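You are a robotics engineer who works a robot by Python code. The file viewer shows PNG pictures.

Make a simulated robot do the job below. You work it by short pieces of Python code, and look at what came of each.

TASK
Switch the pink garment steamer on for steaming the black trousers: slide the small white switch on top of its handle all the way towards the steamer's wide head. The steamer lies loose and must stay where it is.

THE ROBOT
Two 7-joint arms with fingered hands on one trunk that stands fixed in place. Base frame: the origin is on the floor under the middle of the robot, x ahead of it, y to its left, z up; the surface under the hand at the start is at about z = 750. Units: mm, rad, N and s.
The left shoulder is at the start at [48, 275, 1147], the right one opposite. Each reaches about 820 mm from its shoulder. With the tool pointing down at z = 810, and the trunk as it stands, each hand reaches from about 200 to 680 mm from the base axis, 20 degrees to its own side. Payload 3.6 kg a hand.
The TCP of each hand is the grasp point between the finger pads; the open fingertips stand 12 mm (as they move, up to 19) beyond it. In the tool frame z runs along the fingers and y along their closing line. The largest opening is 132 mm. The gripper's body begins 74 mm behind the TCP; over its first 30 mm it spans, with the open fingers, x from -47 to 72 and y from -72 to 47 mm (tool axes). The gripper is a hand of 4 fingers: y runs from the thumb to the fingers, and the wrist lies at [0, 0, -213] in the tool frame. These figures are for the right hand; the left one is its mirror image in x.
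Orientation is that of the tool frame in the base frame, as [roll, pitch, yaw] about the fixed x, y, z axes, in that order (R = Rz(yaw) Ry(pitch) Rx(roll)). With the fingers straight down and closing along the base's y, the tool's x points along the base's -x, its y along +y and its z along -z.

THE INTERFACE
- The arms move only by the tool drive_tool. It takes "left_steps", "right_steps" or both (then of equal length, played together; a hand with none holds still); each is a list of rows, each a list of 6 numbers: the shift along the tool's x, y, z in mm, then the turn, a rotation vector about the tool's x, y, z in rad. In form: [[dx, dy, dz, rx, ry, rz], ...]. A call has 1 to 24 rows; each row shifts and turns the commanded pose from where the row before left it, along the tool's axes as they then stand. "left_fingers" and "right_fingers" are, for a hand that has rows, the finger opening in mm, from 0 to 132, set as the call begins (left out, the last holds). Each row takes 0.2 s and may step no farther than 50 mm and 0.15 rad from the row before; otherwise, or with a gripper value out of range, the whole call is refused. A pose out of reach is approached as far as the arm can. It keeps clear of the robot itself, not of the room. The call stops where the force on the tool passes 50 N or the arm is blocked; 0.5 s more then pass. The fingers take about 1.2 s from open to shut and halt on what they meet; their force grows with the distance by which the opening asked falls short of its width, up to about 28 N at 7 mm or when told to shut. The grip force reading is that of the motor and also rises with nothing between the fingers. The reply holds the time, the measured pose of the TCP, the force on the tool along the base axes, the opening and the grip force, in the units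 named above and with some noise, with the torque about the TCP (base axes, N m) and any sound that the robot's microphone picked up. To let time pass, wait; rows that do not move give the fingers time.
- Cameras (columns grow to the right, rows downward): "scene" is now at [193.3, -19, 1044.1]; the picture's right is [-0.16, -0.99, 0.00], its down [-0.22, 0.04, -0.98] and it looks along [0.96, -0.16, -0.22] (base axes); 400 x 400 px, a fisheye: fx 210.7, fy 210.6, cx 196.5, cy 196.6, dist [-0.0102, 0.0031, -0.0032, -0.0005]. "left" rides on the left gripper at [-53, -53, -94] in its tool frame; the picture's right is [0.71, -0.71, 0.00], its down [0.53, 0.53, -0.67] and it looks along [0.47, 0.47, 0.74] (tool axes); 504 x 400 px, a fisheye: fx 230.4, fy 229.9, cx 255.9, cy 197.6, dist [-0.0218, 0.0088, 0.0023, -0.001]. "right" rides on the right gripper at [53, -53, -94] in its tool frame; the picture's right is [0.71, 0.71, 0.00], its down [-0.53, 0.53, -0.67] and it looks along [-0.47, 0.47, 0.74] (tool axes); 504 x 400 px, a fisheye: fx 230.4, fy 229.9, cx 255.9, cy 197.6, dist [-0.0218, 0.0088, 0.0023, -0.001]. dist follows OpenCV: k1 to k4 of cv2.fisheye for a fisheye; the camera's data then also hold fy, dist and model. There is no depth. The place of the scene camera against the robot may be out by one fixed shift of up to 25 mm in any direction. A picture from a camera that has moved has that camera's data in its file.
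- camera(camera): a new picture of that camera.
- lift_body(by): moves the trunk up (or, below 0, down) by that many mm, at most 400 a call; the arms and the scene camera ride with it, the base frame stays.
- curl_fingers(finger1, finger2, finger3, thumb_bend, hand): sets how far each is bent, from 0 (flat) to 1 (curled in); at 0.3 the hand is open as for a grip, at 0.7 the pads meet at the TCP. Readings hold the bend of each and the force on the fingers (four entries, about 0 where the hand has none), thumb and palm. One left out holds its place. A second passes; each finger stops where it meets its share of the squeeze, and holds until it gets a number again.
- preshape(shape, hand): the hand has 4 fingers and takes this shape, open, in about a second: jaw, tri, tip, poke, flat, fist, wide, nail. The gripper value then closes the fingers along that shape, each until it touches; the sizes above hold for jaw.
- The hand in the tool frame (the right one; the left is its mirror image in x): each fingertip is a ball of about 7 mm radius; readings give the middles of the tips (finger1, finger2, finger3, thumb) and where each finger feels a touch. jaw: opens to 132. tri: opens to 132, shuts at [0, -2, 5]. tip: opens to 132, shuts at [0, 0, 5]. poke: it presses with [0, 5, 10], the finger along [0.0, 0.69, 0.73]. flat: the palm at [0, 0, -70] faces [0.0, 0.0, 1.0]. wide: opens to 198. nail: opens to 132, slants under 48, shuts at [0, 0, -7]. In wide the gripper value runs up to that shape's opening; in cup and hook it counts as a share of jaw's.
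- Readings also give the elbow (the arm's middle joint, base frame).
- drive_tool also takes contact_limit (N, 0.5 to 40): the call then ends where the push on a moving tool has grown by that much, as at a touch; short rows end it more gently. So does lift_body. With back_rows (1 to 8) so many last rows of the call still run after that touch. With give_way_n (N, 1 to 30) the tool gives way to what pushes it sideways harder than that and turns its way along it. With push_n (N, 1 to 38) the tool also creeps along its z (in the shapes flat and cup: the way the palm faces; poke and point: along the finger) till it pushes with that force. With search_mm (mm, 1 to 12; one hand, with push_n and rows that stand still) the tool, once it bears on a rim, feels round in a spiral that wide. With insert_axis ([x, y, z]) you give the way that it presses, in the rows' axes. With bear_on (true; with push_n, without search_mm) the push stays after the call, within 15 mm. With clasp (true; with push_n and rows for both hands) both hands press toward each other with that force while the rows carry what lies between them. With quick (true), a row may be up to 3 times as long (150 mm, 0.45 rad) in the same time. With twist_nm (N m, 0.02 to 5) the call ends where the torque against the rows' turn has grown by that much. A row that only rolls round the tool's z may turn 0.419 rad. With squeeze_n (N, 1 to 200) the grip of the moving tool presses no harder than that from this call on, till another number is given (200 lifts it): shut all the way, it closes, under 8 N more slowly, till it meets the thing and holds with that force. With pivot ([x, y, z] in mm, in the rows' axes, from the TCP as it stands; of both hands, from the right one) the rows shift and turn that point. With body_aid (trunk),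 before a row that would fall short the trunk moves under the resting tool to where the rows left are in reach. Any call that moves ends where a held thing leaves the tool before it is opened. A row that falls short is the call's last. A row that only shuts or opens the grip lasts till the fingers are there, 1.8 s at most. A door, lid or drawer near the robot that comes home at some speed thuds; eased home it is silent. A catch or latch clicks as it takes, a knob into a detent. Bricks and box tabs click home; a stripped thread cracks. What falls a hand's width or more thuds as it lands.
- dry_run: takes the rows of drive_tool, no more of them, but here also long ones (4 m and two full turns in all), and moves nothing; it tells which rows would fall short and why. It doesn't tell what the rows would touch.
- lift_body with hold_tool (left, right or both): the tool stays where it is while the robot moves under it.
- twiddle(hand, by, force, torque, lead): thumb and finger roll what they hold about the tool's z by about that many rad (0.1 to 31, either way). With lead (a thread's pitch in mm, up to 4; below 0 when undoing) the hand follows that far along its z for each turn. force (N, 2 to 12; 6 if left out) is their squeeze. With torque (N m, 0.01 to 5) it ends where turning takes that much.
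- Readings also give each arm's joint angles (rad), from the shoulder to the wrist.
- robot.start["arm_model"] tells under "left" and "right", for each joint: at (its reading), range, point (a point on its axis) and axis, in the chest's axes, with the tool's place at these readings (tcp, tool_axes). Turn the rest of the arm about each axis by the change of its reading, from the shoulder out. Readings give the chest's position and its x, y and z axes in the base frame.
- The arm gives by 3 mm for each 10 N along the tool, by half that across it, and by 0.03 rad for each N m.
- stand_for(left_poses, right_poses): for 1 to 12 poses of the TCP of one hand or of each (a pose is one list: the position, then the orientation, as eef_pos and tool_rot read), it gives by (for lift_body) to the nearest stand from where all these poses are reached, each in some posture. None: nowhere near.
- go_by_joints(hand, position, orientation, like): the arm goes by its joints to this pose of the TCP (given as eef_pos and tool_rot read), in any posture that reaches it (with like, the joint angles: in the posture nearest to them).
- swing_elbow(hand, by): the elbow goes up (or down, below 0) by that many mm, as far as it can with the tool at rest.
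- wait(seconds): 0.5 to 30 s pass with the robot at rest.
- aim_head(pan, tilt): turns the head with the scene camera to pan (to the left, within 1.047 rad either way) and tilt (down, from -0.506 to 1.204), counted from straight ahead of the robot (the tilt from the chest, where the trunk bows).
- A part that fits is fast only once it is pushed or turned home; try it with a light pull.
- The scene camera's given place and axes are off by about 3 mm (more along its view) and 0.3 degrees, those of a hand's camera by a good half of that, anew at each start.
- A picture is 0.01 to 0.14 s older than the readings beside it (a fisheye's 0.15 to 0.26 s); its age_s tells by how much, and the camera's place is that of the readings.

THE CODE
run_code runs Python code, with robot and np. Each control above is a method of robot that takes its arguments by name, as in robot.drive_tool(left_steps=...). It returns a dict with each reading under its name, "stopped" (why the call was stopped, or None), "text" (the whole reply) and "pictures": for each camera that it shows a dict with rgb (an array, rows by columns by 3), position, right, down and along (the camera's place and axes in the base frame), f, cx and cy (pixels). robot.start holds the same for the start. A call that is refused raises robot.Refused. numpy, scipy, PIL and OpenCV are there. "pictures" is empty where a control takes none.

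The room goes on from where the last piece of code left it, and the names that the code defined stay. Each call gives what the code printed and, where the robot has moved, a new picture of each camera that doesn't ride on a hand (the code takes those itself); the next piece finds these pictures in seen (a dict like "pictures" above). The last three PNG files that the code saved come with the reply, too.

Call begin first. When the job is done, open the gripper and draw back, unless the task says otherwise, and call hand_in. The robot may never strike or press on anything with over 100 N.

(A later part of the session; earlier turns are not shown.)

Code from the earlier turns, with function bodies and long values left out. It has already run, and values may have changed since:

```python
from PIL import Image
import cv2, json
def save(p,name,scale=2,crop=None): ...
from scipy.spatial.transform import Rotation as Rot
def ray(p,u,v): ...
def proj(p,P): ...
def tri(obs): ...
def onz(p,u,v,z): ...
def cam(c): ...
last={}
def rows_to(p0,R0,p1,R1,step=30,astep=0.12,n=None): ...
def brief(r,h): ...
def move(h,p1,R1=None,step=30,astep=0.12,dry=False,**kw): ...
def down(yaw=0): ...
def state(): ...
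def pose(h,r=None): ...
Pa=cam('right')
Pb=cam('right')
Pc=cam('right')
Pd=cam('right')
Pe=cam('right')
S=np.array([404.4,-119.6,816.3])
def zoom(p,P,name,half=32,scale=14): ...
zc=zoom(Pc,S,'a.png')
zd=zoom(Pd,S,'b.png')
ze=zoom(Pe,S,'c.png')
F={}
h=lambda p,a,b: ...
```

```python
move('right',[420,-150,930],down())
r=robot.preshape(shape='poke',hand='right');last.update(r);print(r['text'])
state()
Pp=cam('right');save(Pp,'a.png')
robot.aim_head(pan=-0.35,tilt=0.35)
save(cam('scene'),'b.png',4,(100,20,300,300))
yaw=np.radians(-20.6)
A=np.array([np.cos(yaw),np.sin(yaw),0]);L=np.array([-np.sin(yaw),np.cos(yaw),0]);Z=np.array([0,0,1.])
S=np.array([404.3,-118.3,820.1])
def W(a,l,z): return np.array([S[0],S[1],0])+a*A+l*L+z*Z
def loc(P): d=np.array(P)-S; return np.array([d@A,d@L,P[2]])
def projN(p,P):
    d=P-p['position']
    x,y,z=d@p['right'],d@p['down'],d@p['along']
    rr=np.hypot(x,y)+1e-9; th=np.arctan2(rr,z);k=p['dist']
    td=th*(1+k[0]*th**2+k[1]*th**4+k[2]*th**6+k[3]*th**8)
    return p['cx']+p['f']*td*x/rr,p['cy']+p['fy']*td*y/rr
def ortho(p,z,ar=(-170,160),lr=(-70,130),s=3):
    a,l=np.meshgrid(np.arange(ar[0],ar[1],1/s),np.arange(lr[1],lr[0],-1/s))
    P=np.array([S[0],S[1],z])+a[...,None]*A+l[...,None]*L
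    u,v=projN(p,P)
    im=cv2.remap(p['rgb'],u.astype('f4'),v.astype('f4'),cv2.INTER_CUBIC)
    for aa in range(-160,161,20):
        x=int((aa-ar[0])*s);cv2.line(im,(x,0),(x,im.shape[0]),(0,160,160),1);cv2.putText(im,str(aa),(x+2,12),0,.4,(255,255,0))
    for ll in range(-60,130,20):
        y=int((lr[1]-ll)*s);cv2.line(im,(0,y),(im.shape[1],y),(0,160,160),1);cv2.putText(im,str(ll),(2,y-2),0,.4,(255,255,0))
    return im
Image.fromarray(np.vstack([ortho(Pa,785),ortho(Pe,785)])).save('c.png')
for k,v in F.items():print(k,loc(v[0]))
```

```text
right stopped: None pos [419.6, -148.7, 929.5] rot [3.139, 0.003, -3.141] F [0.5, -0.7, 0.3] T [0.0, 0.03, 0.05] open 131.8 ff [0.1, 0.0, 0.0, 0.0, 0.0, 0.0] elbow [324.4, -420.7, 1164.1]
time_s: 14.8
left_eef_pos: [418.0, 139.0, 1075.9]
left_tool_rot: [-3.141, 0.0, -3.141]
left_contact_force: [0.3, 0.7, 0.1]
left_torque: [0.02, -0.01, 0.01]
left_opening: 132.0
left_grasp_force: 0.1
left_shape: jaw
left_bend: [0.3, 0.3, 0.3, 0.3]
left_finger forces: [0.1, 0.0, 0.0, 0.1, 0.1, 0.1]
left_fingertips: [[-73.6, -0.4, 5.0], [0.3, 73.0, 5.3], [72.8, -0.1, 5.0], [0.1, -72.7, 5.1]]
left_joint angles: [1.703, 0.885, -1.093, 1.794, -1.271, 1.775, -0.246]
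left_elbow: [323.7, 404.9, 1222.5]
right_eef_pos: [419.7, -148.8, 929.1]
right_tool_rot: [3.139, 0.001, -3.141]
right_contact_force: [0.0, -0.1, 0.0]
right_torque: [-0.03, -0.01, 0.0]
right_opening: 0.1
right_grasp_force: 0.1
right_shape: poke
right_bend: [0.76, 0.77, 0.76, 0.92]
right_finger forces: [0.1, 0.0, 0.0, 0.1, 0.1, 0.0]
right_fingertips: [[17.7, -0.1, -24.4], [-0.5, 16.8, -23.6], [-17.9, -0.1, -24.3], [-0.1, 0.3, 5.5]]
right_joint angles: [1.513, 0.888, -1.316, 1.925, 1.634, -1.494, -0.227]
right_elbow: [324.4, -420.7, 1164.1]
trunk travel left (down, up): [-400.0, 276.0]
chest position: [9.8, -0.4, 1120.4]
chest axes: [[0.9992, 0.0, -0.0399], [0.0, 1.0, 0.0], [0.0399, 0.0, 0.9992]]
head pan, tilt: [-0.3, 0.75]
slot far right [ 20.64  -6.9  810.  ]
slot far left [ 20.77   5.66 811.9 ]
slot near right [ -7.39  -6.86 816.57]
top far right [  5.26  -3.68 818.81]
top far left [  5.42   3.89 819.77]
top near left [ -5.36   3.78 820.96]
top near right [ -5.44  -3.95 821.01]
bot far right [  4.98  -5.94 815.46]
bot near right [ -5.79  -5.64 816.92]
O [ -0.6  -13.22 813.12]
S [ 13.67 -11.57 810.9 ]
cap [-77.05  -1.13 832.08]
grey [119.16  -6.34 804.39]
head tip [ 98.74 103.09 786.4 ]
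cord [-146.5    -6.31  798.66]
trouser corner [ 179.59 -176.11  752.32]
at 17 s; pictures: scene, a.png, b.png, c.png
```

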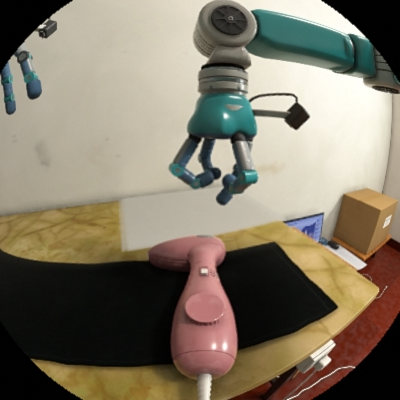

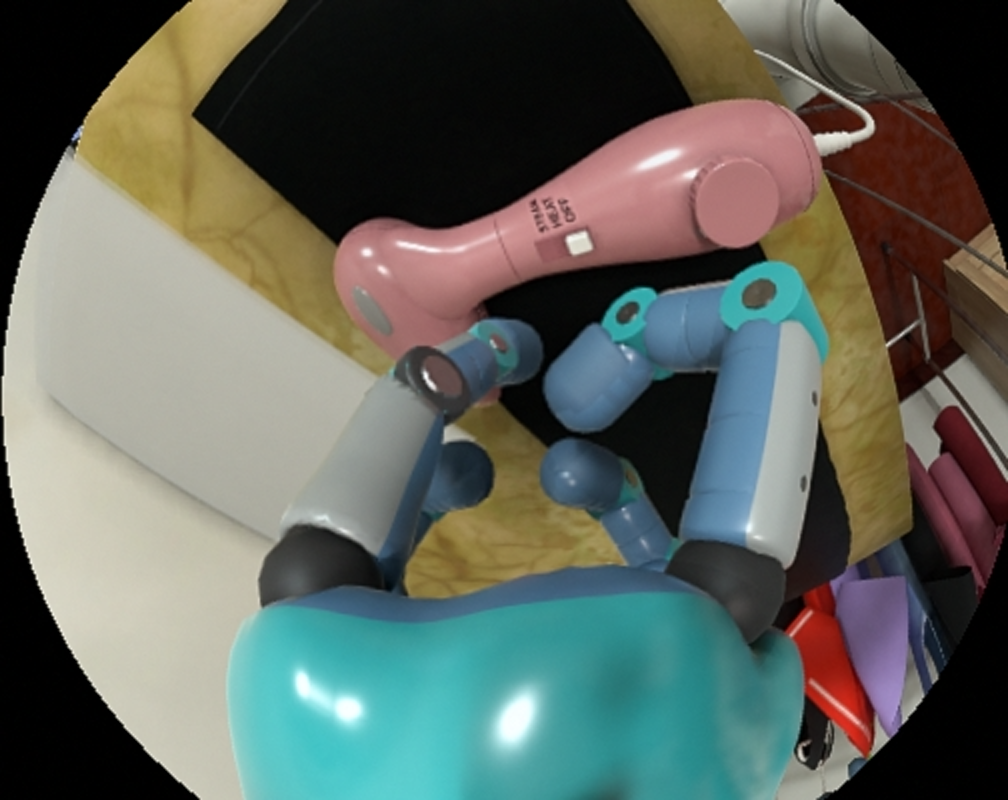

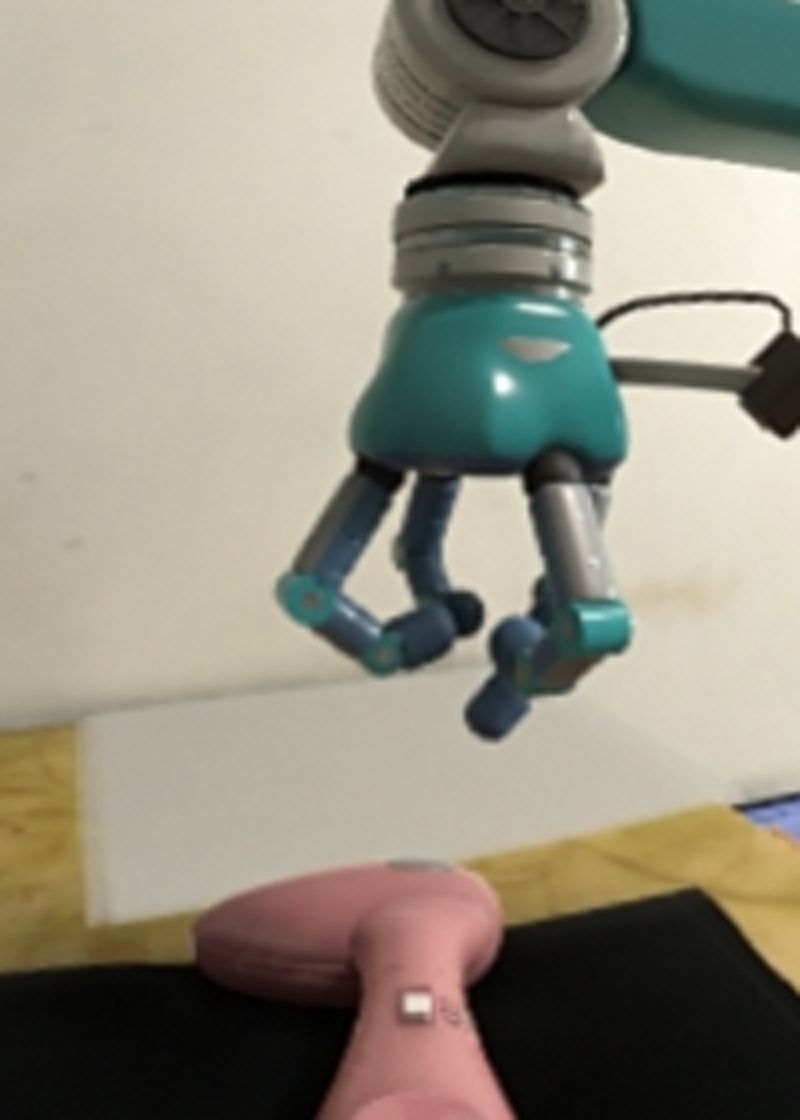

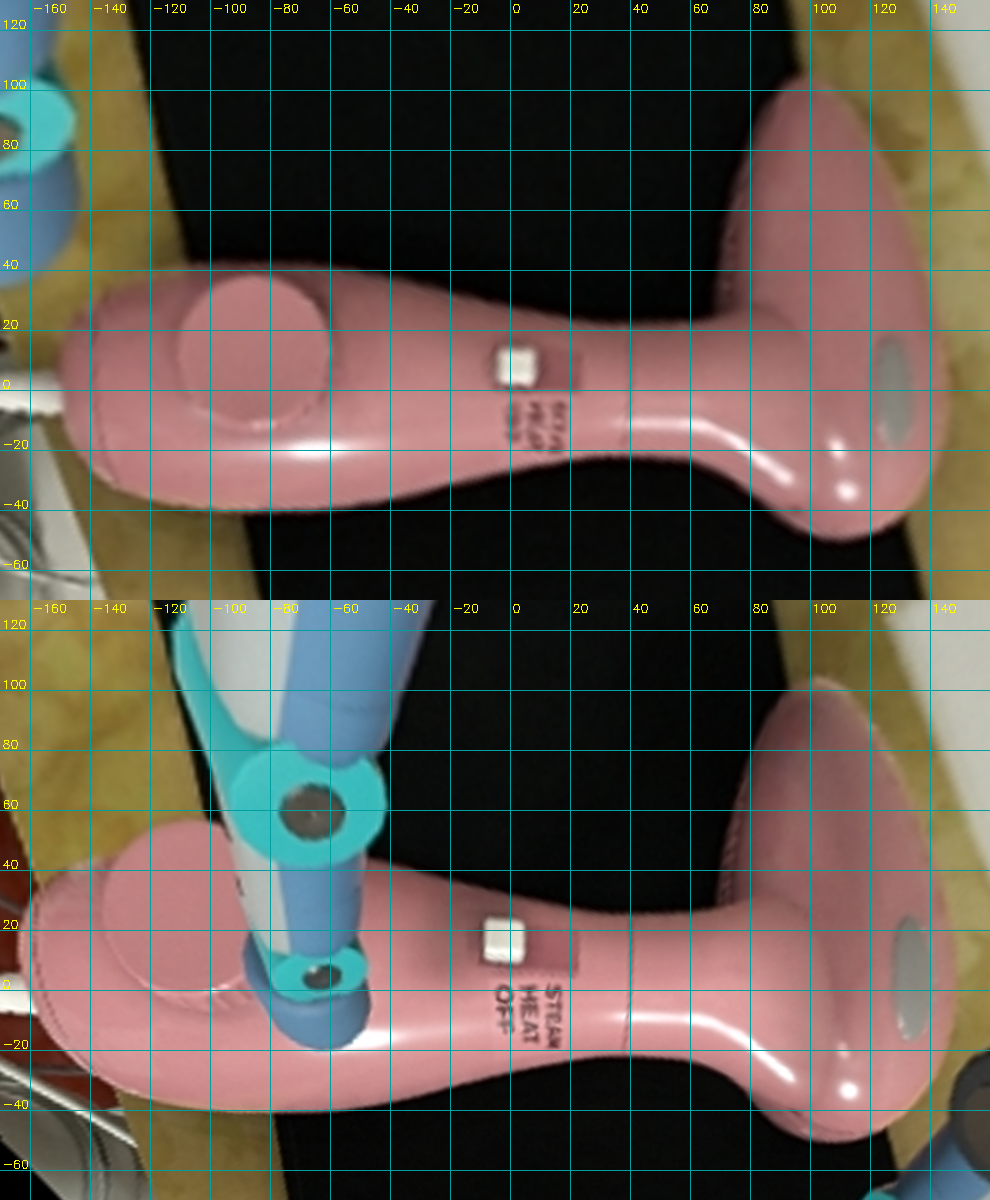

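```python
state()
RR=down(yaw-np.pi/2)
print('right tool axes',RR.as_matrix().T)
hdir=L+0.3*A;hdir/=np.linalg.norm(hdir)
RL=Rot.from_rotvec(np.cross(Z,hdir)*np.radians(20))*down(0)
print('left tool axes',RL.as_matrix().T)
def dry(h,targets):
    p,R=pose(h);rows=[]
    for p1,R1 in targets:
        rows+=rows_to(p,R,np.array(p1,float),R1,80,0.35);p,R=np.array(p1,float),R1
    print(h,len(rows),robot.dry_run(**{h+'_steps':rows})['text'])
dry('right',[(W(-30,0,900),RR),(W(-18,0,828),RR),(W(8,0,824),RR)])
dry('left',[(W(105,120,950),RL),(W(105,30,880),RL),(W(105,30,818),RL)])
```

```text
right tool axes [[ 0.35  0.94 -0.  ]
 [ 0.94 -0.35  0.  ]
 [ 0.   -0.   -1.  ]]
left tool axes [[-0.98  0.03  0.21]
 [-0.03  0.96 -0.27]
 [-0.21 -0.27 -0.94]]
right 8 every row is in reach
right fingertips at the last pose, as now bent (base frame): [[419.0, -104.0, 851.0], [430.0, -128.0, 851.0], [405.0, -140.0, 851.0], [412.0, -122.0, 819.0]]
left 7 left hand would fall short: row 5, 6, 7 (row 5: the arm would meet the robot's body; short by 23.0 mm and 0.0 rad; the last pose is in reach with the trunk moved by -350.0 mm; with body_aid the robot looks for a place from which the rows are in reach)
left fingertips at the last pose, as now bent (base frame): [[583.0, -129.0, 798.0], [510.0, -57.0, 793.0], [440.0, -125.0, 828.0], [514.0, -197.0, 833.0]]
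at 17 s; pictures: scene
```

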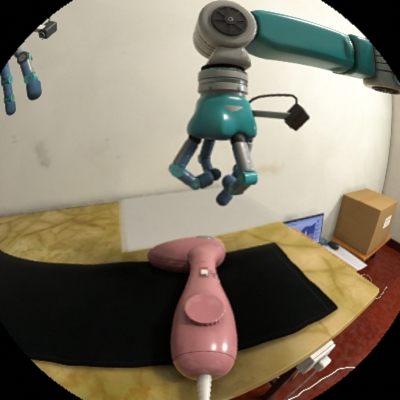

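```python
move('right',W(-40,-30,920),RR)
state()
dry('left',[(W(105,120,950),RL),(W(105,30,880),RL),(W(105,30,818),RL)])
dry('left',[(W(105,120,950),down()),(W(105,30,880),down()),(W(105,30,818),down())])
print(robot.stand_for(left_poses=[list(W(105,30,818))+list(RL.as_euler('xyz'))],right_poses=[list(W(0,0,825))+list(RR.as_euler('xyz'))]))
save(cam('right'),'a.png')
```

```text
right stopped: None pos [356.5, -132.5, 921.5] rot [3.136, 0.003, 1.205] F [-0.3, -0.2, 0.1] T [0.03, -0.02, -0.02] open 0.1 ff [0.0, 0.1, 0.1, 0.0, 0.0, 0.1] elbow [327.2, -416.2, 1170.9]
left 7 left hand would fall short: row 5, 6, 7 (row 5: the arm would meet the robot's body; short by 28.0 mm and 0.0 rad; the last pose is in reach with the trunk moved by -350.0 mm; with body_aid the robot looks for a place from which the rows are in reach)
left fingertips at the last pose, as now bent (base frame): [[583.0, -129.0, 798.0], [510.0, -57.0, 793.0], [440.0, -125.0, 828.0], [514.0, -197.0, 833.0]]
left 7 left hand would fall short: row 5, 6, 7 (row 5: the arm would meet the robot's body; short by 32.0 mm and 0.0 rad; no clear posture reaches the last pose from here; it does with the tool turned by [-0.367, -0.367, 0.0] rad about the base axes; with body_aid the robot looks for a place from which the rows are in reach)
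left fingertips at the last pose, as now bent (base frame): [[586.0, -126.0, 813.0], [513.0, -53.0, 813.0], [440.0, -126.0, 813.0], [513.0, -199.0, 813.0]]
{'stopped': None, 'text': 'by: None', 'by': None, 'pictures': {}}
at 21 s; pictures: scene, a.png
```

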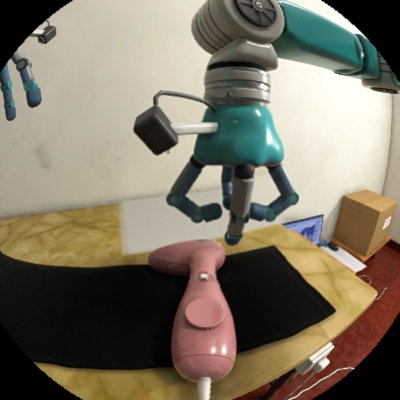

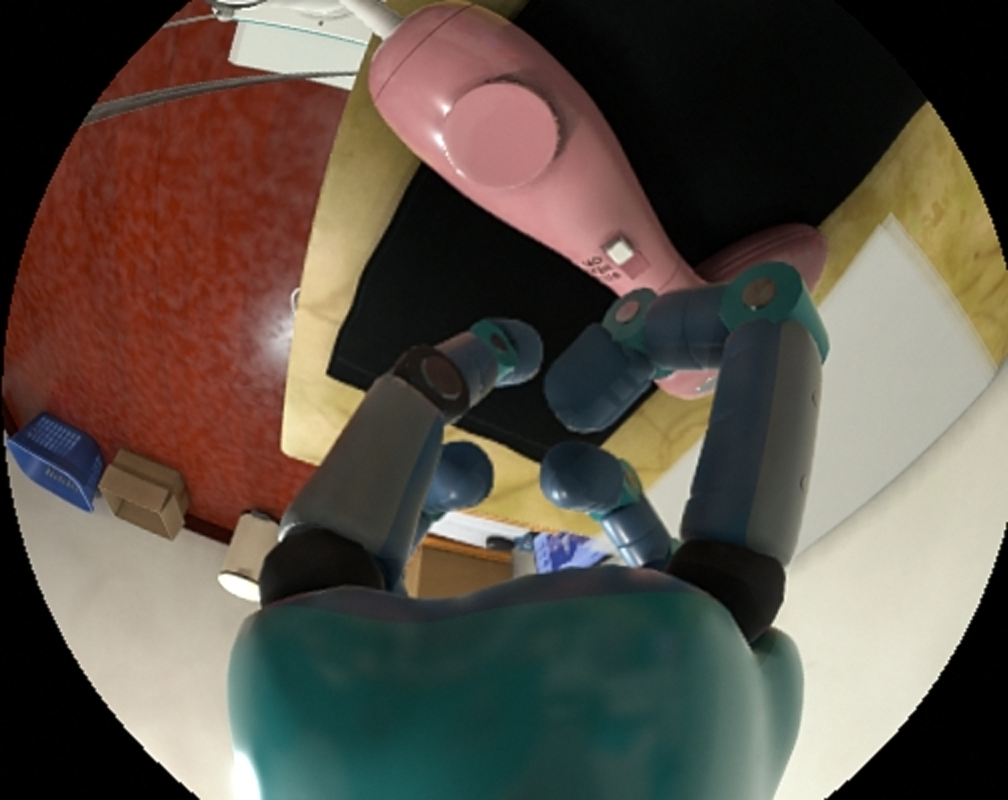

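```python
r=robot.drive_tool(left_steps=[[0]*6],left_fingers=0);last.update(r);print(r['left_fingertips'],r['left_grasp_force'],r['left_finger forces'])
for hd in [0,30,60,90]:
  for tilt in [25,35,45]:
    hv=np.array([np.cos(np.radians(hd+45)),np.sin(np.radians(hd+45)),0])
    R=Rot.from_rotvec(np.cross(Z,hv)*np.radians(tilt))*down(0)
    print('heading',hd+45,'tilt',tilt,end=' ')
    dry('left',[(W(105,120,950),R),(W(105,30,880),R),(W(105,30,818),R)])
```

```text
[[-6.2, -0.1, 6.5], [0.1, 7.3, 7.2], [5.7, -0.3, 7.1], [-0.4, -7.4, 6.0]] 26.2 [0.1, 0.0, 0.0, 0.0, 0.1, 0.0]
heading 45 tilt 25 left 7 left hand would fall short: row 4, 5, 6, 7 (row 4: the arm is stretched; short by 14.0 mm and 0.017 rad; no clear posture reaches the last pose from here; it does with the tool turned by [0.017, -0.506, 0.157] rad about the base axes; with body_aid the robot looks for a place from which the rows are in reach)
left fingertips at the last pose, as now bent (base frame): [[516.0, -128.0, 810.0], [510.0, -121.0, 809.0], [505.0, -128.0, 813.0], [511.0, -134.0, 814.0]]
heading 45 tilt 35 left 7 left hand would fall short: row 4, 5, 6, 7 (row 4: the arm is stretched; short by 26.0 mm and 0.052 rad; no clear posture reaches the last pose from here; it does with the tool turned by [-0.297, -0.297, 0.297] rad about the base axes; with body_aid the robot looks for a place from which the rows are in reach)
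left fingertips at the last pose, as now bent (base frame): [[515.0, -129.0, 810.0], [509.0, -122.0, 809.0], [504.0, -128.0, 814.0], [511.0, -135.0, 816.0]]
heading 45 tilt 45 left 7 left hand would fall short: row 4, 5, 6, 7 (row 4: the arm is stretched; short by 39.0 mm and 0.122 rad; the last pose is in reach with the trunk moved by -400.0 mm; with body_aid the robot looks for a place from which the rows are in reach)
left fingertips at the last pose, as now bent (base frame): [[515.0, -130.0, 810.0], [508.0, -123.0, 809.0], [504.0, -128.0, 816.0], [511.0, -135.0, 817.0]]
heading 75 tilt 25 left 7 every row is in reach
left fingertips at the last pose, as now bent (base frame): [[518.0, -129.0, 811.0], [512.0, -122.0, 809.0], [506.0, -129.0, 812.0], [512.0, -135.0, 815.0]]
heading 75 tilt 35 left 7 every row is in reach
left fingertips at the last pose, as now bent (base frame): [[518.0, -130.0, 811.0], [512.0, -124.0, 808.0], [506.0, -129.0, 813.0], [512.0, -135.0, 817.0]]
heading 75 tilt 45 left 7 every row is in reach
left fingertips at the last pose, as now bent (base frame): [[518.0, -131.0, 812.0], [511.0, -125.0, 808.0], [506.0, -130.0, 814.0], [512.0, -135.0, 818.0]]
heading 105 tilt 25 left 7 every row is in reach
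left fingertips at the last pose, as now bent (base frame): [[520.0, -128.0, 812.0], [514.0, -122.0, 809.0], [508.0, -129.0, 811.0], [514.0, -135.0, 815.0]]
heading 105 tilt 35 left 7 every row is in reach
left fingertips at the last pose, as now bent (base frame): [[520.0, -129.0, 813.0], [514.0, -124.0, 808.0], [508.0, -130.0, 811.0], [514.0, -135.0, 816.0]]
heading 105 tilt 45 left 7 every row is in reach
left fingertips at the last pose, as now bent (base frame): [[520.0, -130.0, 814.0], [515.0, -125.0, 808.0], [508.0, -131.0, 812.0], [513.0, -135.0, 818.0]]
heading 135 tilt 25 left 7 every row is in reach
left fingertips at the last pose, as now bent (base frame): [[521.0, -128.0, 813.0], [515.0, -121.0, 809.0], [509.0, -128.0, 810.0], [514.0, -134.0, 814.0]]
heading 135 tilt 35 left 7 every row is in reach
left fingertips at the last pose, as now bent (base frame): [[521.0, -128.0, 815.0], [516.0, -122.0, 809.0], [510.0, -129.0, 810.0], [515.0, -135.0, 816.0]]
heading 135 tilt 45 left 7 every row is in reach
left fingertips at the last pose, as now bent (base frame): [[521.0, -128.0, 816.0], [517.0, -123.0, 809.0], [511.0, -130.0, 810.0], [515.0, -135.0, 817.0]]
at 27 s; pictures: scene
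```

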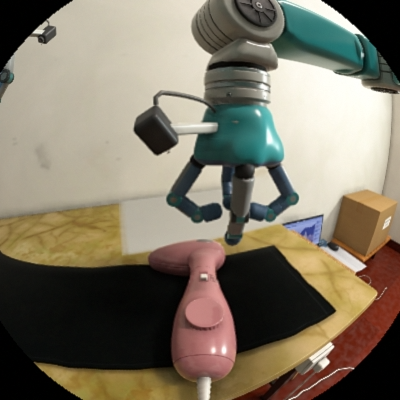

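```python
hv=np.array([np.cos(np.radians(80)),np.sin(np.radians(80)),0])
RL=Rot.from_rotvec(np.cross(Z,hv)*np.radians(30))*down(0)
def dry2(tl,tr,n=3):
    out={}
    for h,t in (('left',tl),('right',tr)):
        p,R=pose(h);rows=[]
        for p1,R1 in t:
            rows+=rows_to(p,R,np.array(p1,float),R1,n=n);p,R=np.array(p1,float),R1
        out[h+'_steps']=rows
    print(robot.dry_run(**out)['text'])
pr=pose('right')[0]
dry2([(W(105,120,950),RL),(W(105,25,880),RL),(W(105,25,822),RL),(W(105,25,822),RL),(W(105,25,822),RL)],[(pr,RR),(pr,RR),(pr,RR),(W(-18,0,828),RR),(W(10,0,822),RR)])
move('left',W(105,120,950),RL)
state();Pl1=cam('left');save(Pl1,'a.png')
move('left',W(105,25,870),RL)
state();Pl2=cam('left');save(Pl2,'b.png')
```

```text
every row is in reach
left fingertips at the last pose, as now bent (base frame): [[517.0, -134.0, 815.0], [510.0, -128.0, 812.0], [505.0, -134.0, 816.0], [511.0, -139.0, 820.0]]
right fingertips at the last pose, as now bent (base frame): [[420.0, -104.0, 848.0], [432.0, -129.0, 848.0], [407.0, -140.0, 848.0], [414.0, -122.0, 816.0]]
left stopped: None pos [544.2, -40.8, 949.0] rot [-2.623, -0.09, 3.121] F [0.7, 0.2, -0.5] T [-0.01, -0.03, -0.01] open 0.0 ff [0.1, 0.0, 0.0, 0.1, 0.0, 0.0] elbow [358.6, 270.0, 1116.9]
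left stopped: None pos [511.3, -130.2, 867.7] rot [-2.621, -0.086, 3.112] F [-0.6, 0.2, -0.4] T [0.02, -0.02, 0.01] open 0.0 ff [0.1, 0.0, 0.0, 0.1, 0.0, 0.0] elbow [343.7, 193.9, 1080.0]
at 32 s; pictures: scene, a.png, b.png
```

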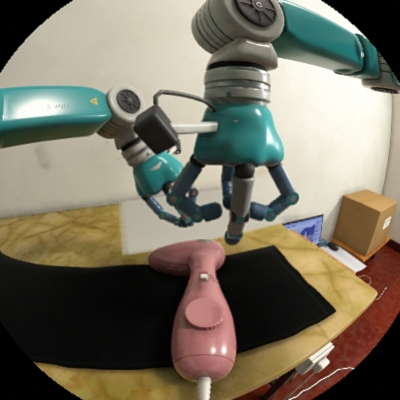

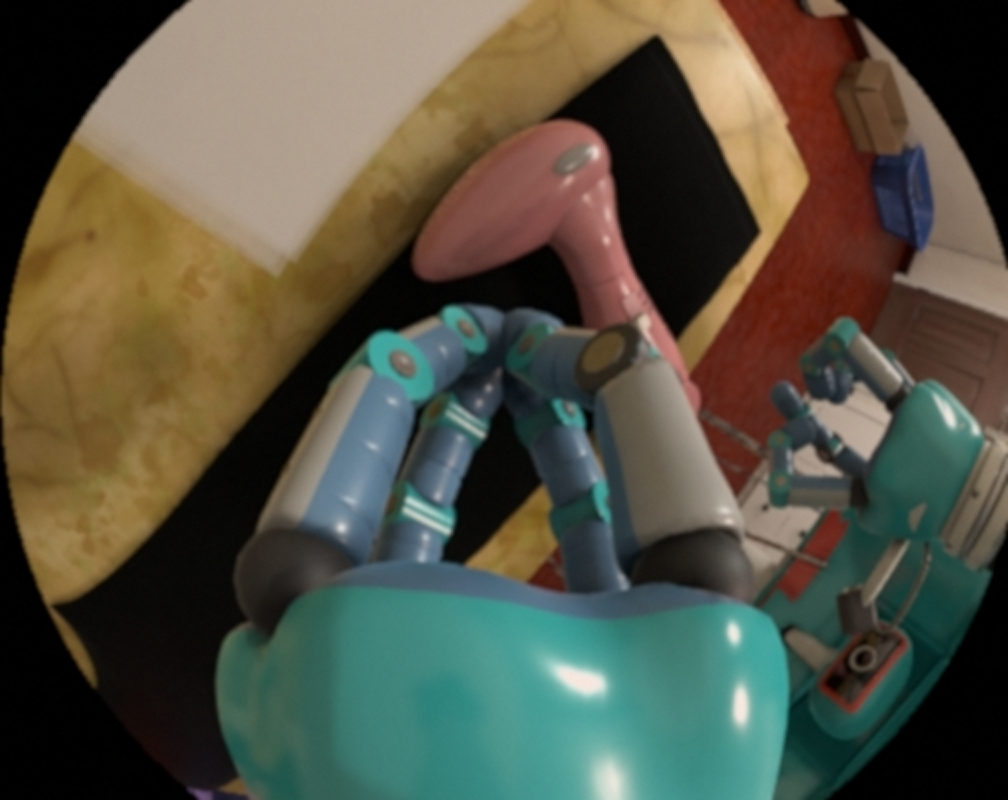

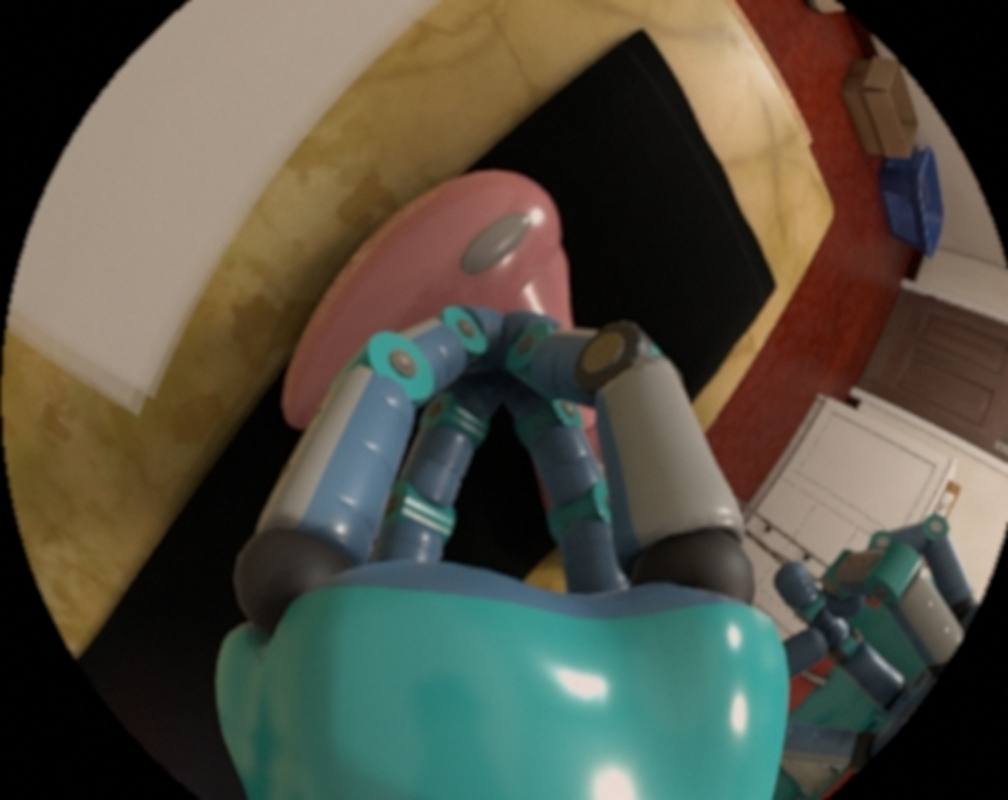

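```python
from scipy.optimize import least_squares
sil=[]
for p,pts in [(Pl1,[(413,258),(430,215),(470,168),(520,133),(565,119),(600,132),(440,281),(480,274),(520,256)]),
              (Pl2,[(282,400),(298,340),(340,275),(400,210),(450,180),(495,170),(540,185),(560,220)]),
              (Pe,[(328,290),(340,245),(345,345),(400,393),(460,428),(505,441),(523,415),(520,375)]),
              (Pa,[(379,215),(388,186),(392,253),(440,290),(480,311),(493,290),(487,255)]),
              (Pd,[(400,462),(445,474),(464,450),(458,405)]),
              (Pc,[(330,354),(390,378),(435,386),(451,355),(440,290)])]:
    for a,b in pts: sil.append(ray(*h(p,a,b)))
B=np.array([A,L,Z])
def res(x):
    c=W(*x[:3]);M=np.diag(1/x[3:6])@Rot.from_rotvec([x[6],0,x[7]]).as_matrix().T@B
    out=[]
    for o,d in sil:
        oo=M@(o-c);dd=M@d;dd/=np.linalg.norm(dd);q=oo-(oo@dd)*dd;n=q/np.linalg.norm(q)
        out.append((np.linalg.norm(q)-1)/np.linalg.norm(M.T@n))
    return np.array(out+[(x[2]-x[5]-752)*.5])
f=least_squares(res,[105,27,783,35,77,30,0,0]);print(f.x,f.fun)
print('grey',loc(tri([h(Pl1,573,160),h(Pl2,496,243),h(Pe,374,336),h(Pa,405,235)])[0]))
```

```text
[109.8   27.65 779.03  33.36  77.33  29.74  -0.05   0.17] [ 0.77 -0.94 -0.73  0.6   1.79  0.97 -2.13 -1.63  0.12  1.94 -1.29 -1.88
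  1.17  1.74  0.2  -3.5   1.29 -0.93 -0.78  3.02 -1.23 -2.03  2.29 -2.77
 -1.89 -1.06  0.88  2.35 -5.8   1.72 -0.68  2.75 -2.94  1.08 -2.1   2.39
  3.03  0.17  3.79 -0.58  2.67 -1.36]
grey [118.66  -6.66 806.95]
at 32 s; pictures: none, as the robot has not moved
```

```python
robot.aim_head(pan=-0.35,tilt=0.6)
state();Sc0=cam('scene');Pr0=cam('right')
move('left',W(106,24,845),RL)
r=move('left',W(106,24,816),RL,step=2,contact_limit=2.5)
print(loc(r['left_eef_pos']))
r=state();brief(r,'left');print(loc(r['left_eef_pos']))
save(cam('left'),'a.png');save(cam('right'),'b.png');save(cam('scene'),'c.png',5,(120,60,280,260))
```

```text
left stopped: None pos [511.6, -132.2, 845.5] rot [-2.629, -0.084, 3.12] F [-0.5, 0.0, 0.7] T [0.0, -0.03, 0.02] open 0.0 ff [0.0, 0.0, 0.0, 0.0, 0.0, 0.0] elbow [340.2, 184.8, 1067.9]
left stopped: stopped in row 12 (left hand): the force on the tool changed by as much as was asked; the commanded pose now lies on the row's line, as far along as the tool got pos [511.3, -133.9, 827.8] rot [-2.62, -0.087, 3.12] F [0.3, -0.4, 1.6] T [0.0, 0.03, -0.04] open 0.0 ff [0.0, 0.0, 0.0, 0.0, 0.1, 0.0] elbow [333.0, 176.5, 1059.0]
[105.65  23.04 827.8 ]
left stopped: None pos [511.3, -133.9, 827.7] rot [-2.62, -0.087, 3.12] F [0.3, 0.4, 2.0] T [0.0, 0.0, 0.01] open 0.0 ff [0.0, 0.1, 0.1, 0.0, 0.0, 0.0] elbow [331.2, 178.7, 1058.7]
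   >> left_mean force: [0.33, 0.11, 1.81]
   >> right_mean force: [-0.04, -0.03, -0.1]
[105.65  23.04 827.7 ]
at 37 s; pictures: scene, a.png, b.png, c.png
```

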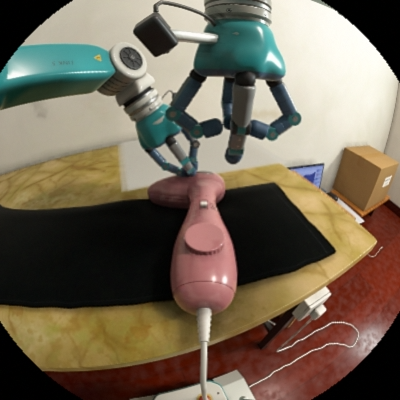

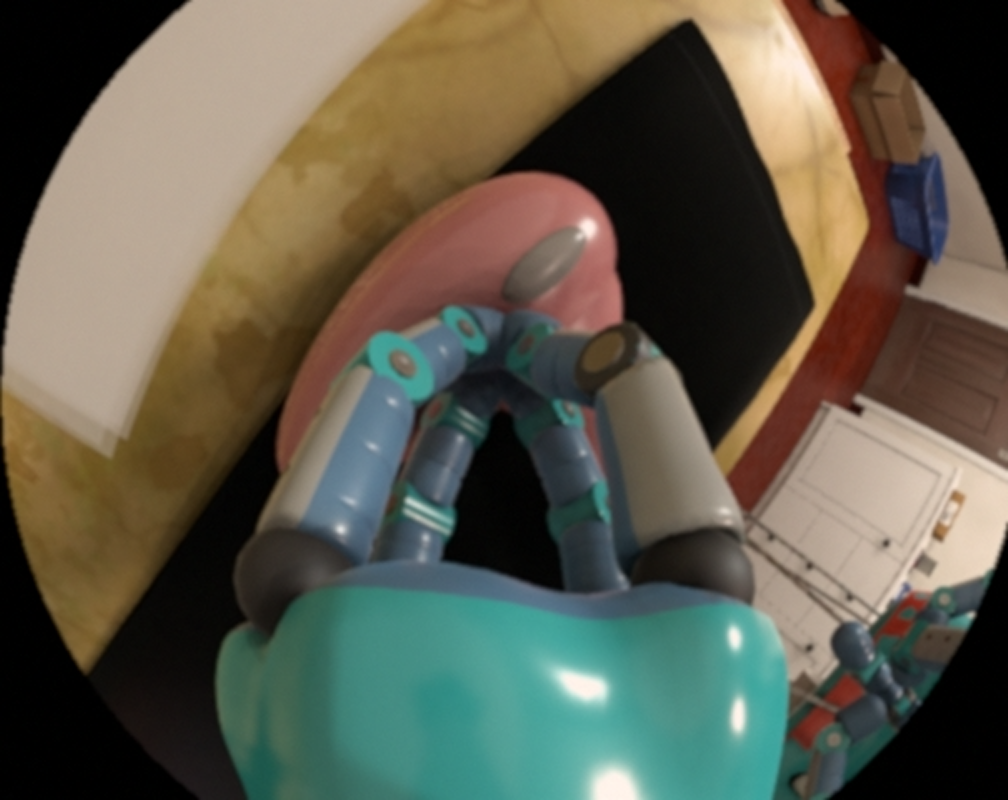

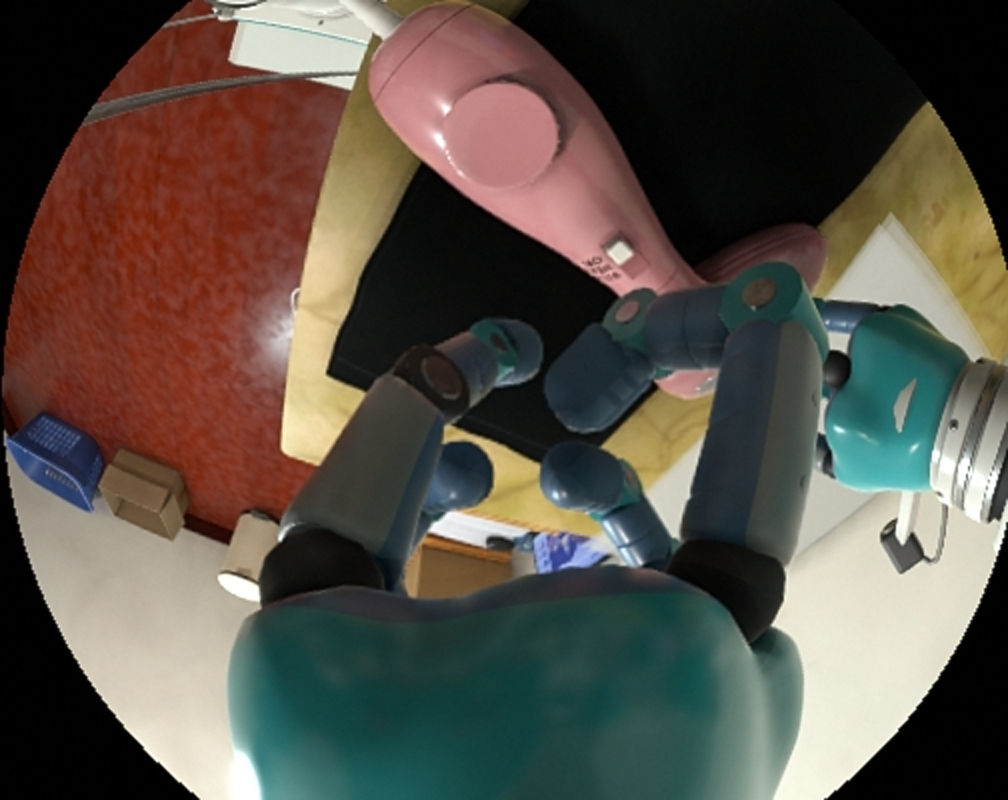

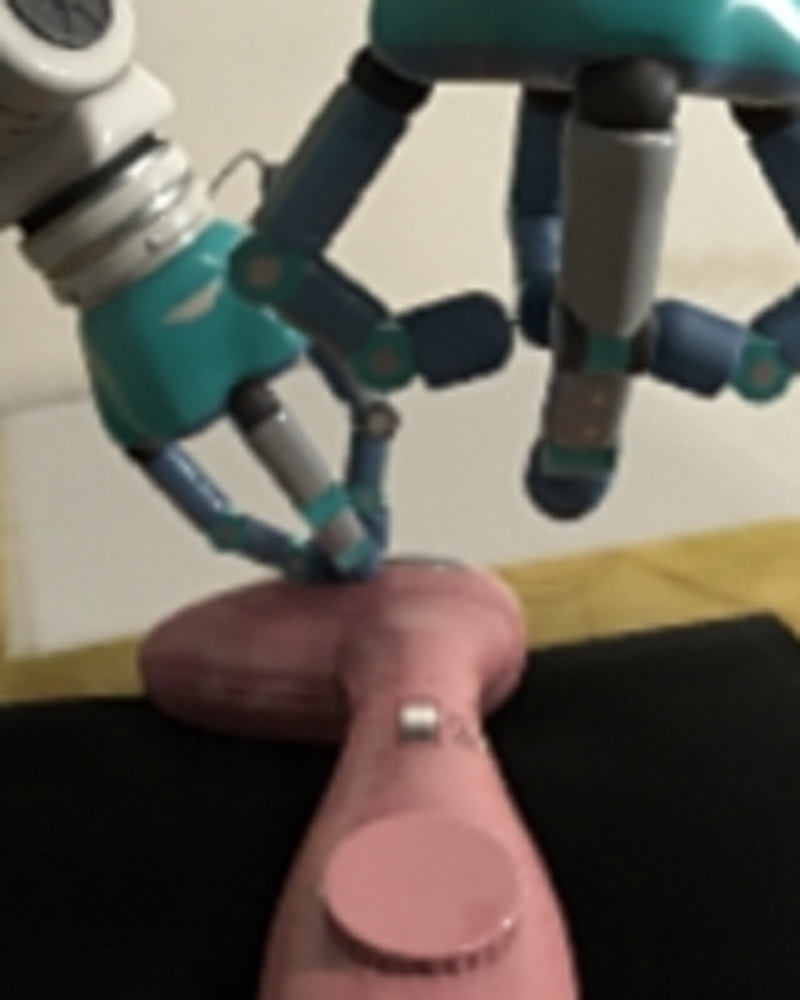

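```python
ax=[float(x) for x in pose('left')[1].inv().apply([0,0,-1])]
try:
    r=robot.drive_tool(left_steps=[[0]*6]*8,push_n=12,bear_on=True,insert_axis=ax)
    last.update(r);brief(r,'left')
except robot.Refused as e: print('refused',e)
r=state();brief(r,'left');print(loc(r['left_eef_pos']),r['left_fingertips'])
Sc1=cam('scene');Pr1=cam('right')
Image.fromarray(np.hstack([cv2.resize(p['rgb'][150:330,135:260],None,fx=4,fy=4,interpolation=cv2.INTER_CUBIC) for p in (Sc0,Sc1)])).save('a.png')
```

```text
left stopped: None pos [512.7, -133.7, 826.5] rot [-2.618, -0.084, 3.12] F [-0.1, 2.7, 12.6] T [0.04, 0.0, 0.04] open 0.0 ff [0.0, 0.0, 0.1, 0.0, 0.0, 0.1] elbow [329.7, 175.3, 1058.2]
   >> left_mean force: [-0.24, 1.66, 10.08]
   >> right_mean force: [0.37, 0.17, 0.18]
left stopped: None pos [512.7, -133.6, 826.6] rot [-2.618, -0.084, 3.12] F [-0.7, 2.7, 13.2] T [0.01, 0.05, -0.05] open 0.0 ff [0.1, 0.0, 0.1, 0.0, 0.1, 0.0] elbow [329.7, 175.3, 1058.2]
   >> left_mean force: [-0.63, 2.44, 12.13]
   >> right_mean force: [0.09, -0.22, 0.02]
[106.85  23.82 826.6 ] [[-4.6, 0.1, 5.9], [0.4, 4.6, 5.4], [4.9, 0.5, 5.2], [-0.4, -4.6, 4.9]]
at 40 s; pictures: scene, a.png
```

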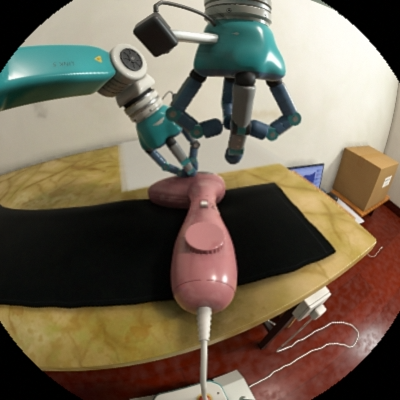

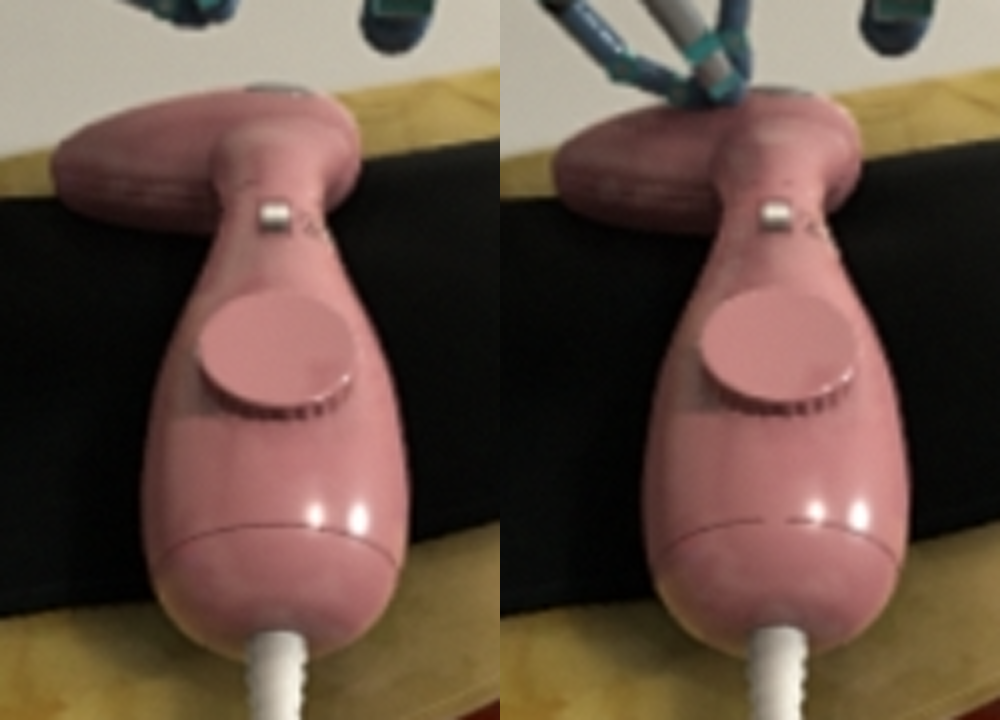

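```python
move('right',W(-20,0,875),RR,step=15)
move('right',W(-20,0,845),RR,step=8,contact_limit=3)
r=state();brief(r,'right');brief(r,'left');print(loc(r['right_eef_pos']),r['right_fingertips'])
Pr2=cam('right');Sc2=cam('scene')
save(Pr2,'a.png');z2=zoom(Pr2,S,'b.png',half=40,scale=11);save(Sc2,'c.png',10,(165,160,245,250))
print(proj(Pr2,S))
```

```text
right stopped: None pos [385.3, -110.3, 875.1] rot [3.139, -0.003, 1.209] F [0.0, -0.8, 0.4] T [-0.01, -0.01, -0.01] open 0.1 ff [0.0, 0.1, 0.0, 0.0, 0.0, 0.1] elbow [340.6, -393.5, 1140.7]
right stopped: None pos [385.4, -112.2, 845.4] rot [-3.139, -0.001, 1.213] F [-0.1, 0.4, -0.1] T [0.01, 0.01, -0.01] open 0.1 ff [0.1, 0.0, 0.0, 0.1, 0.0, 0.1] elbow [338.6, -391.1, 1119.0]
right stopped: None pos [385.4, -112.0, 845.9] rot [-3.139, -0.001, 1.215] F [-0.1, -0.1, -0.3] T [-0.01, 0.02, 0.02] open 0.1 ff [0.0, 0.1, 0.0, 0.0, 0.0, 0.0] elbow [338.6, -391.1, 1119.0]
   >> left_mean force: [-0.87, 1.5, 11.97]
   >> right_mean force: [0.25, -0.38, 0.0]
left stopped: None pos [512.8, -133.4, 826.5] rot [-2.618, -0.084, 3.12] F [-0.7, 2.3, 12.7] T [-0.05, 0.01, 0.03] open 0.0 ff [0.0, 0.0, 0.0, 0.1, 0.1, 0.0] elbow [329.7, 175.3, 1058.2]
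   >> left_mean force: [-0.87, 1.5, 11.97]
   >> right_mean force: [0.25, -0.38, 0.0]
[-19.91  -0.75 845.9 ] [[18.3, -0.1, -27.2], [-0.1, 19.2, -26.6], [-18.9, -0.1, -26.7], [-0.5, 0.5, 4.7]]
b.png origin 239 137 scale 11
[279.41 177.43]
at 44 s; pictures: scene, a.png, b.png, c.png
```

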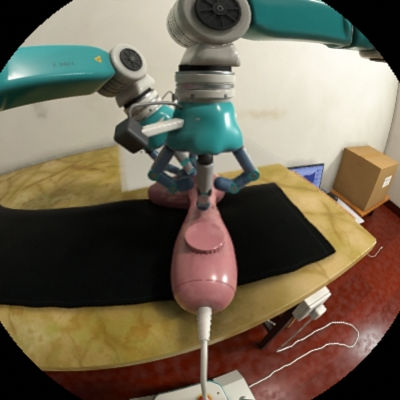

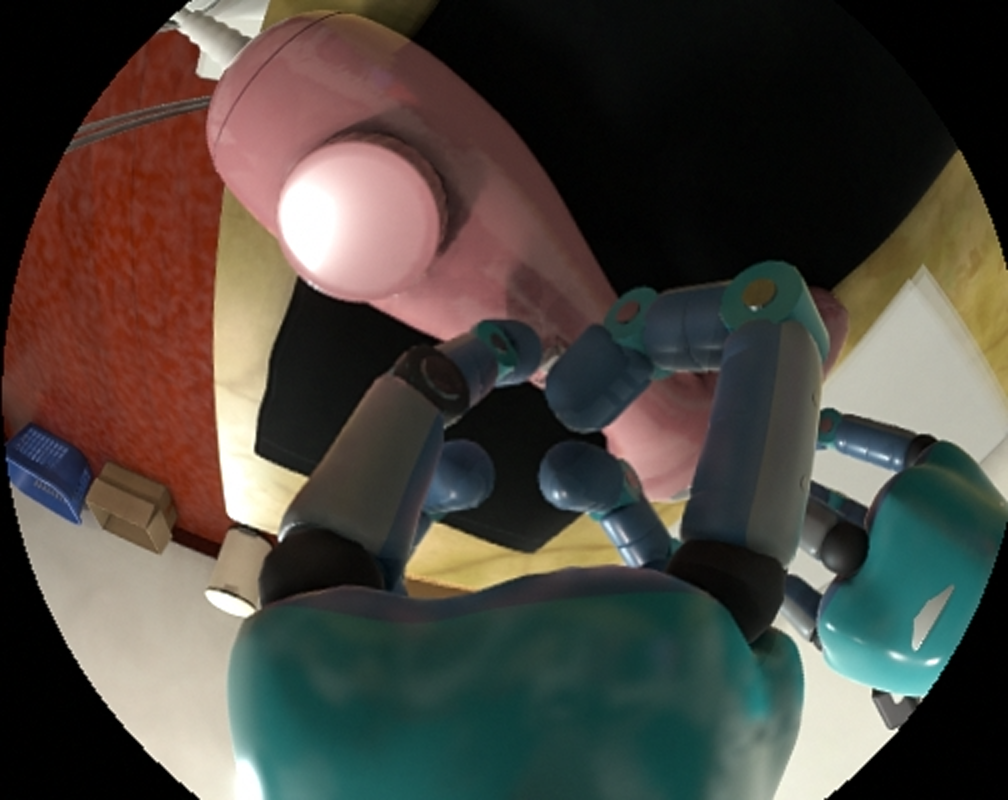

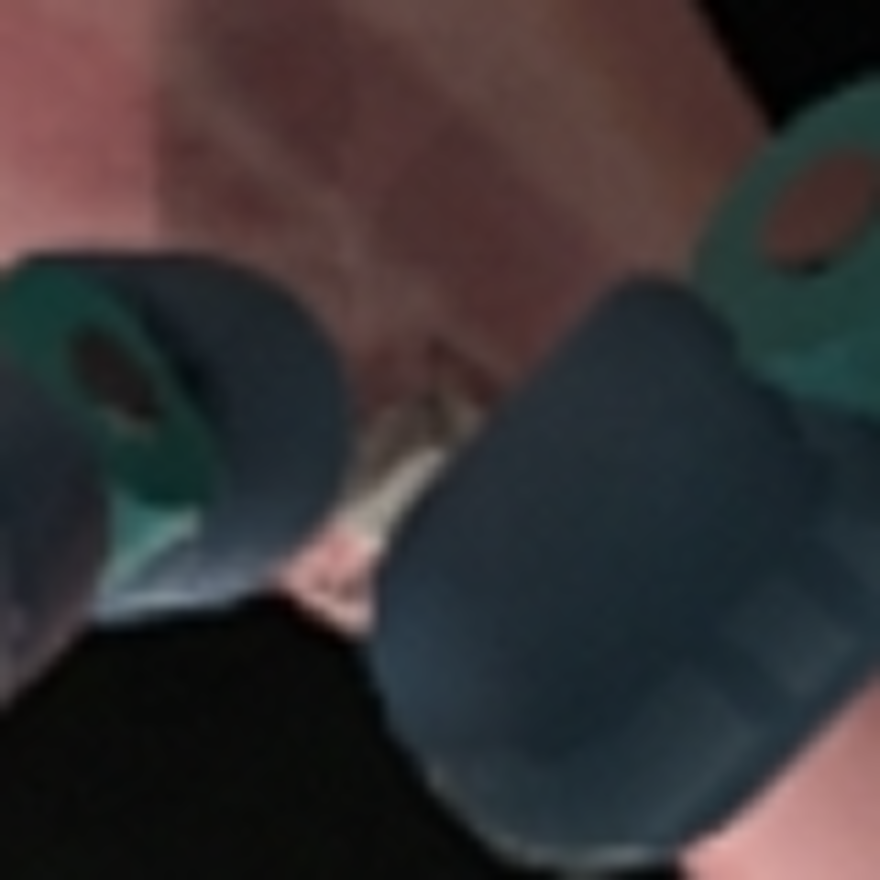

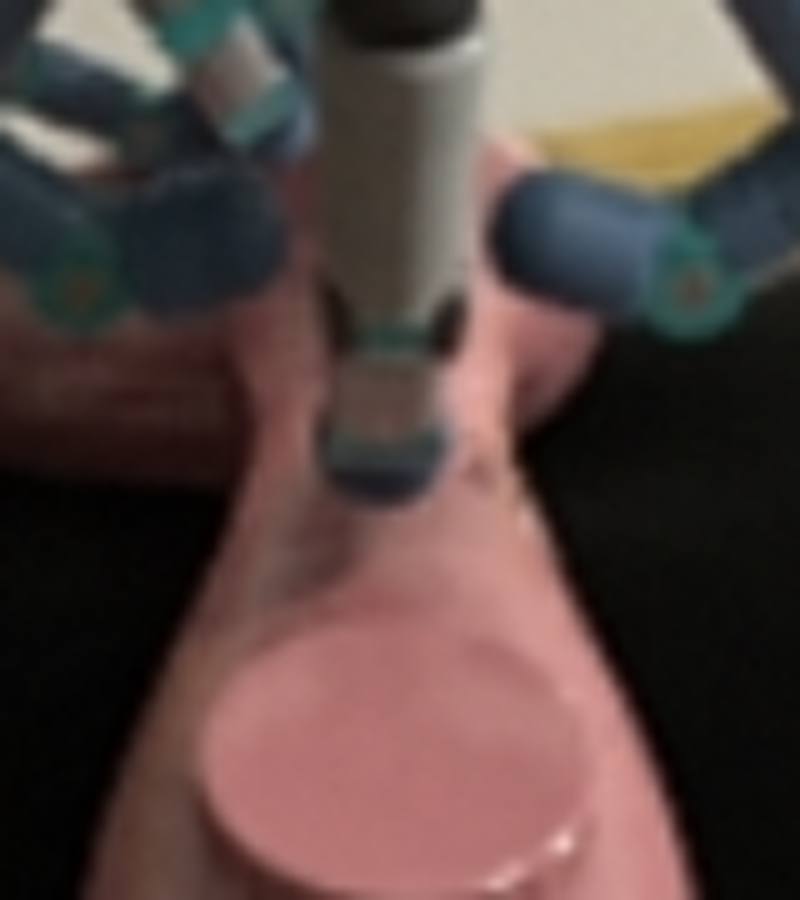

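```python
r=move('right',W(-19,-0.5,824),RR,step=1,contact_limit=1.5)
r=state();brief(r,'right');print(loc(r['right_eef_pos']),r['right_fingertips'])
Pr3=cam('right');Sc3=cam('scene')
z2=zoom(Pr3,S,'b.png',half=40,scale=11);save(Sc3,'c.png',10,(165,160,245,250))
```

```text
right stopped: stopped in row 12 (right hand): the force on the tool changed by as much as was asked; the commanded pose now lies on the row's line, as far along as the tool got pos [385.4, -112.2, 834.6] rot [-3.139, -0.001, 1.215] F [-0.5, 0.7, 1.5] T [-0.02, 0.0, 0.0] open 0.1 ff [0.0, 0.1, 0.1, 0.0, 2.2, 0.0] elbow [339.9, -393.1, 1112.4]
   >> right_touch: [-, -, -, [-1.8, 0.2, 11.2]]
right stopped: None pos [385.6, -111.7, 835.5] rot [-3.139, -0.001, 1.215] F [0.1, -0.6, 3.5] T [0.02, 0.02, -0.04] open 0.1 ff [0.0, 0.1, 0.0, 0.0, 3.3, 0.0] elbow [339.9, -393.1, 1112.4]
   >> left_mean force: [-1.1, 1.57, 11.86]
   >> right_mean force: [-0.45, -0.07, 2.86]
   >> right_touch: [-, -, -, [-2.2, 0.8, 13.0]]
[-19.83  -0.4  835.5 ] [[18.3, -0.1, -27.2], [-0.1, 19.2, -26.6], [-18.9, -0.1, -26.7], [0.5, 1.5, 5.6]]
b.png origin 241 146 scale 11
at 47 s; pictures: scene, b.png, c.png
```

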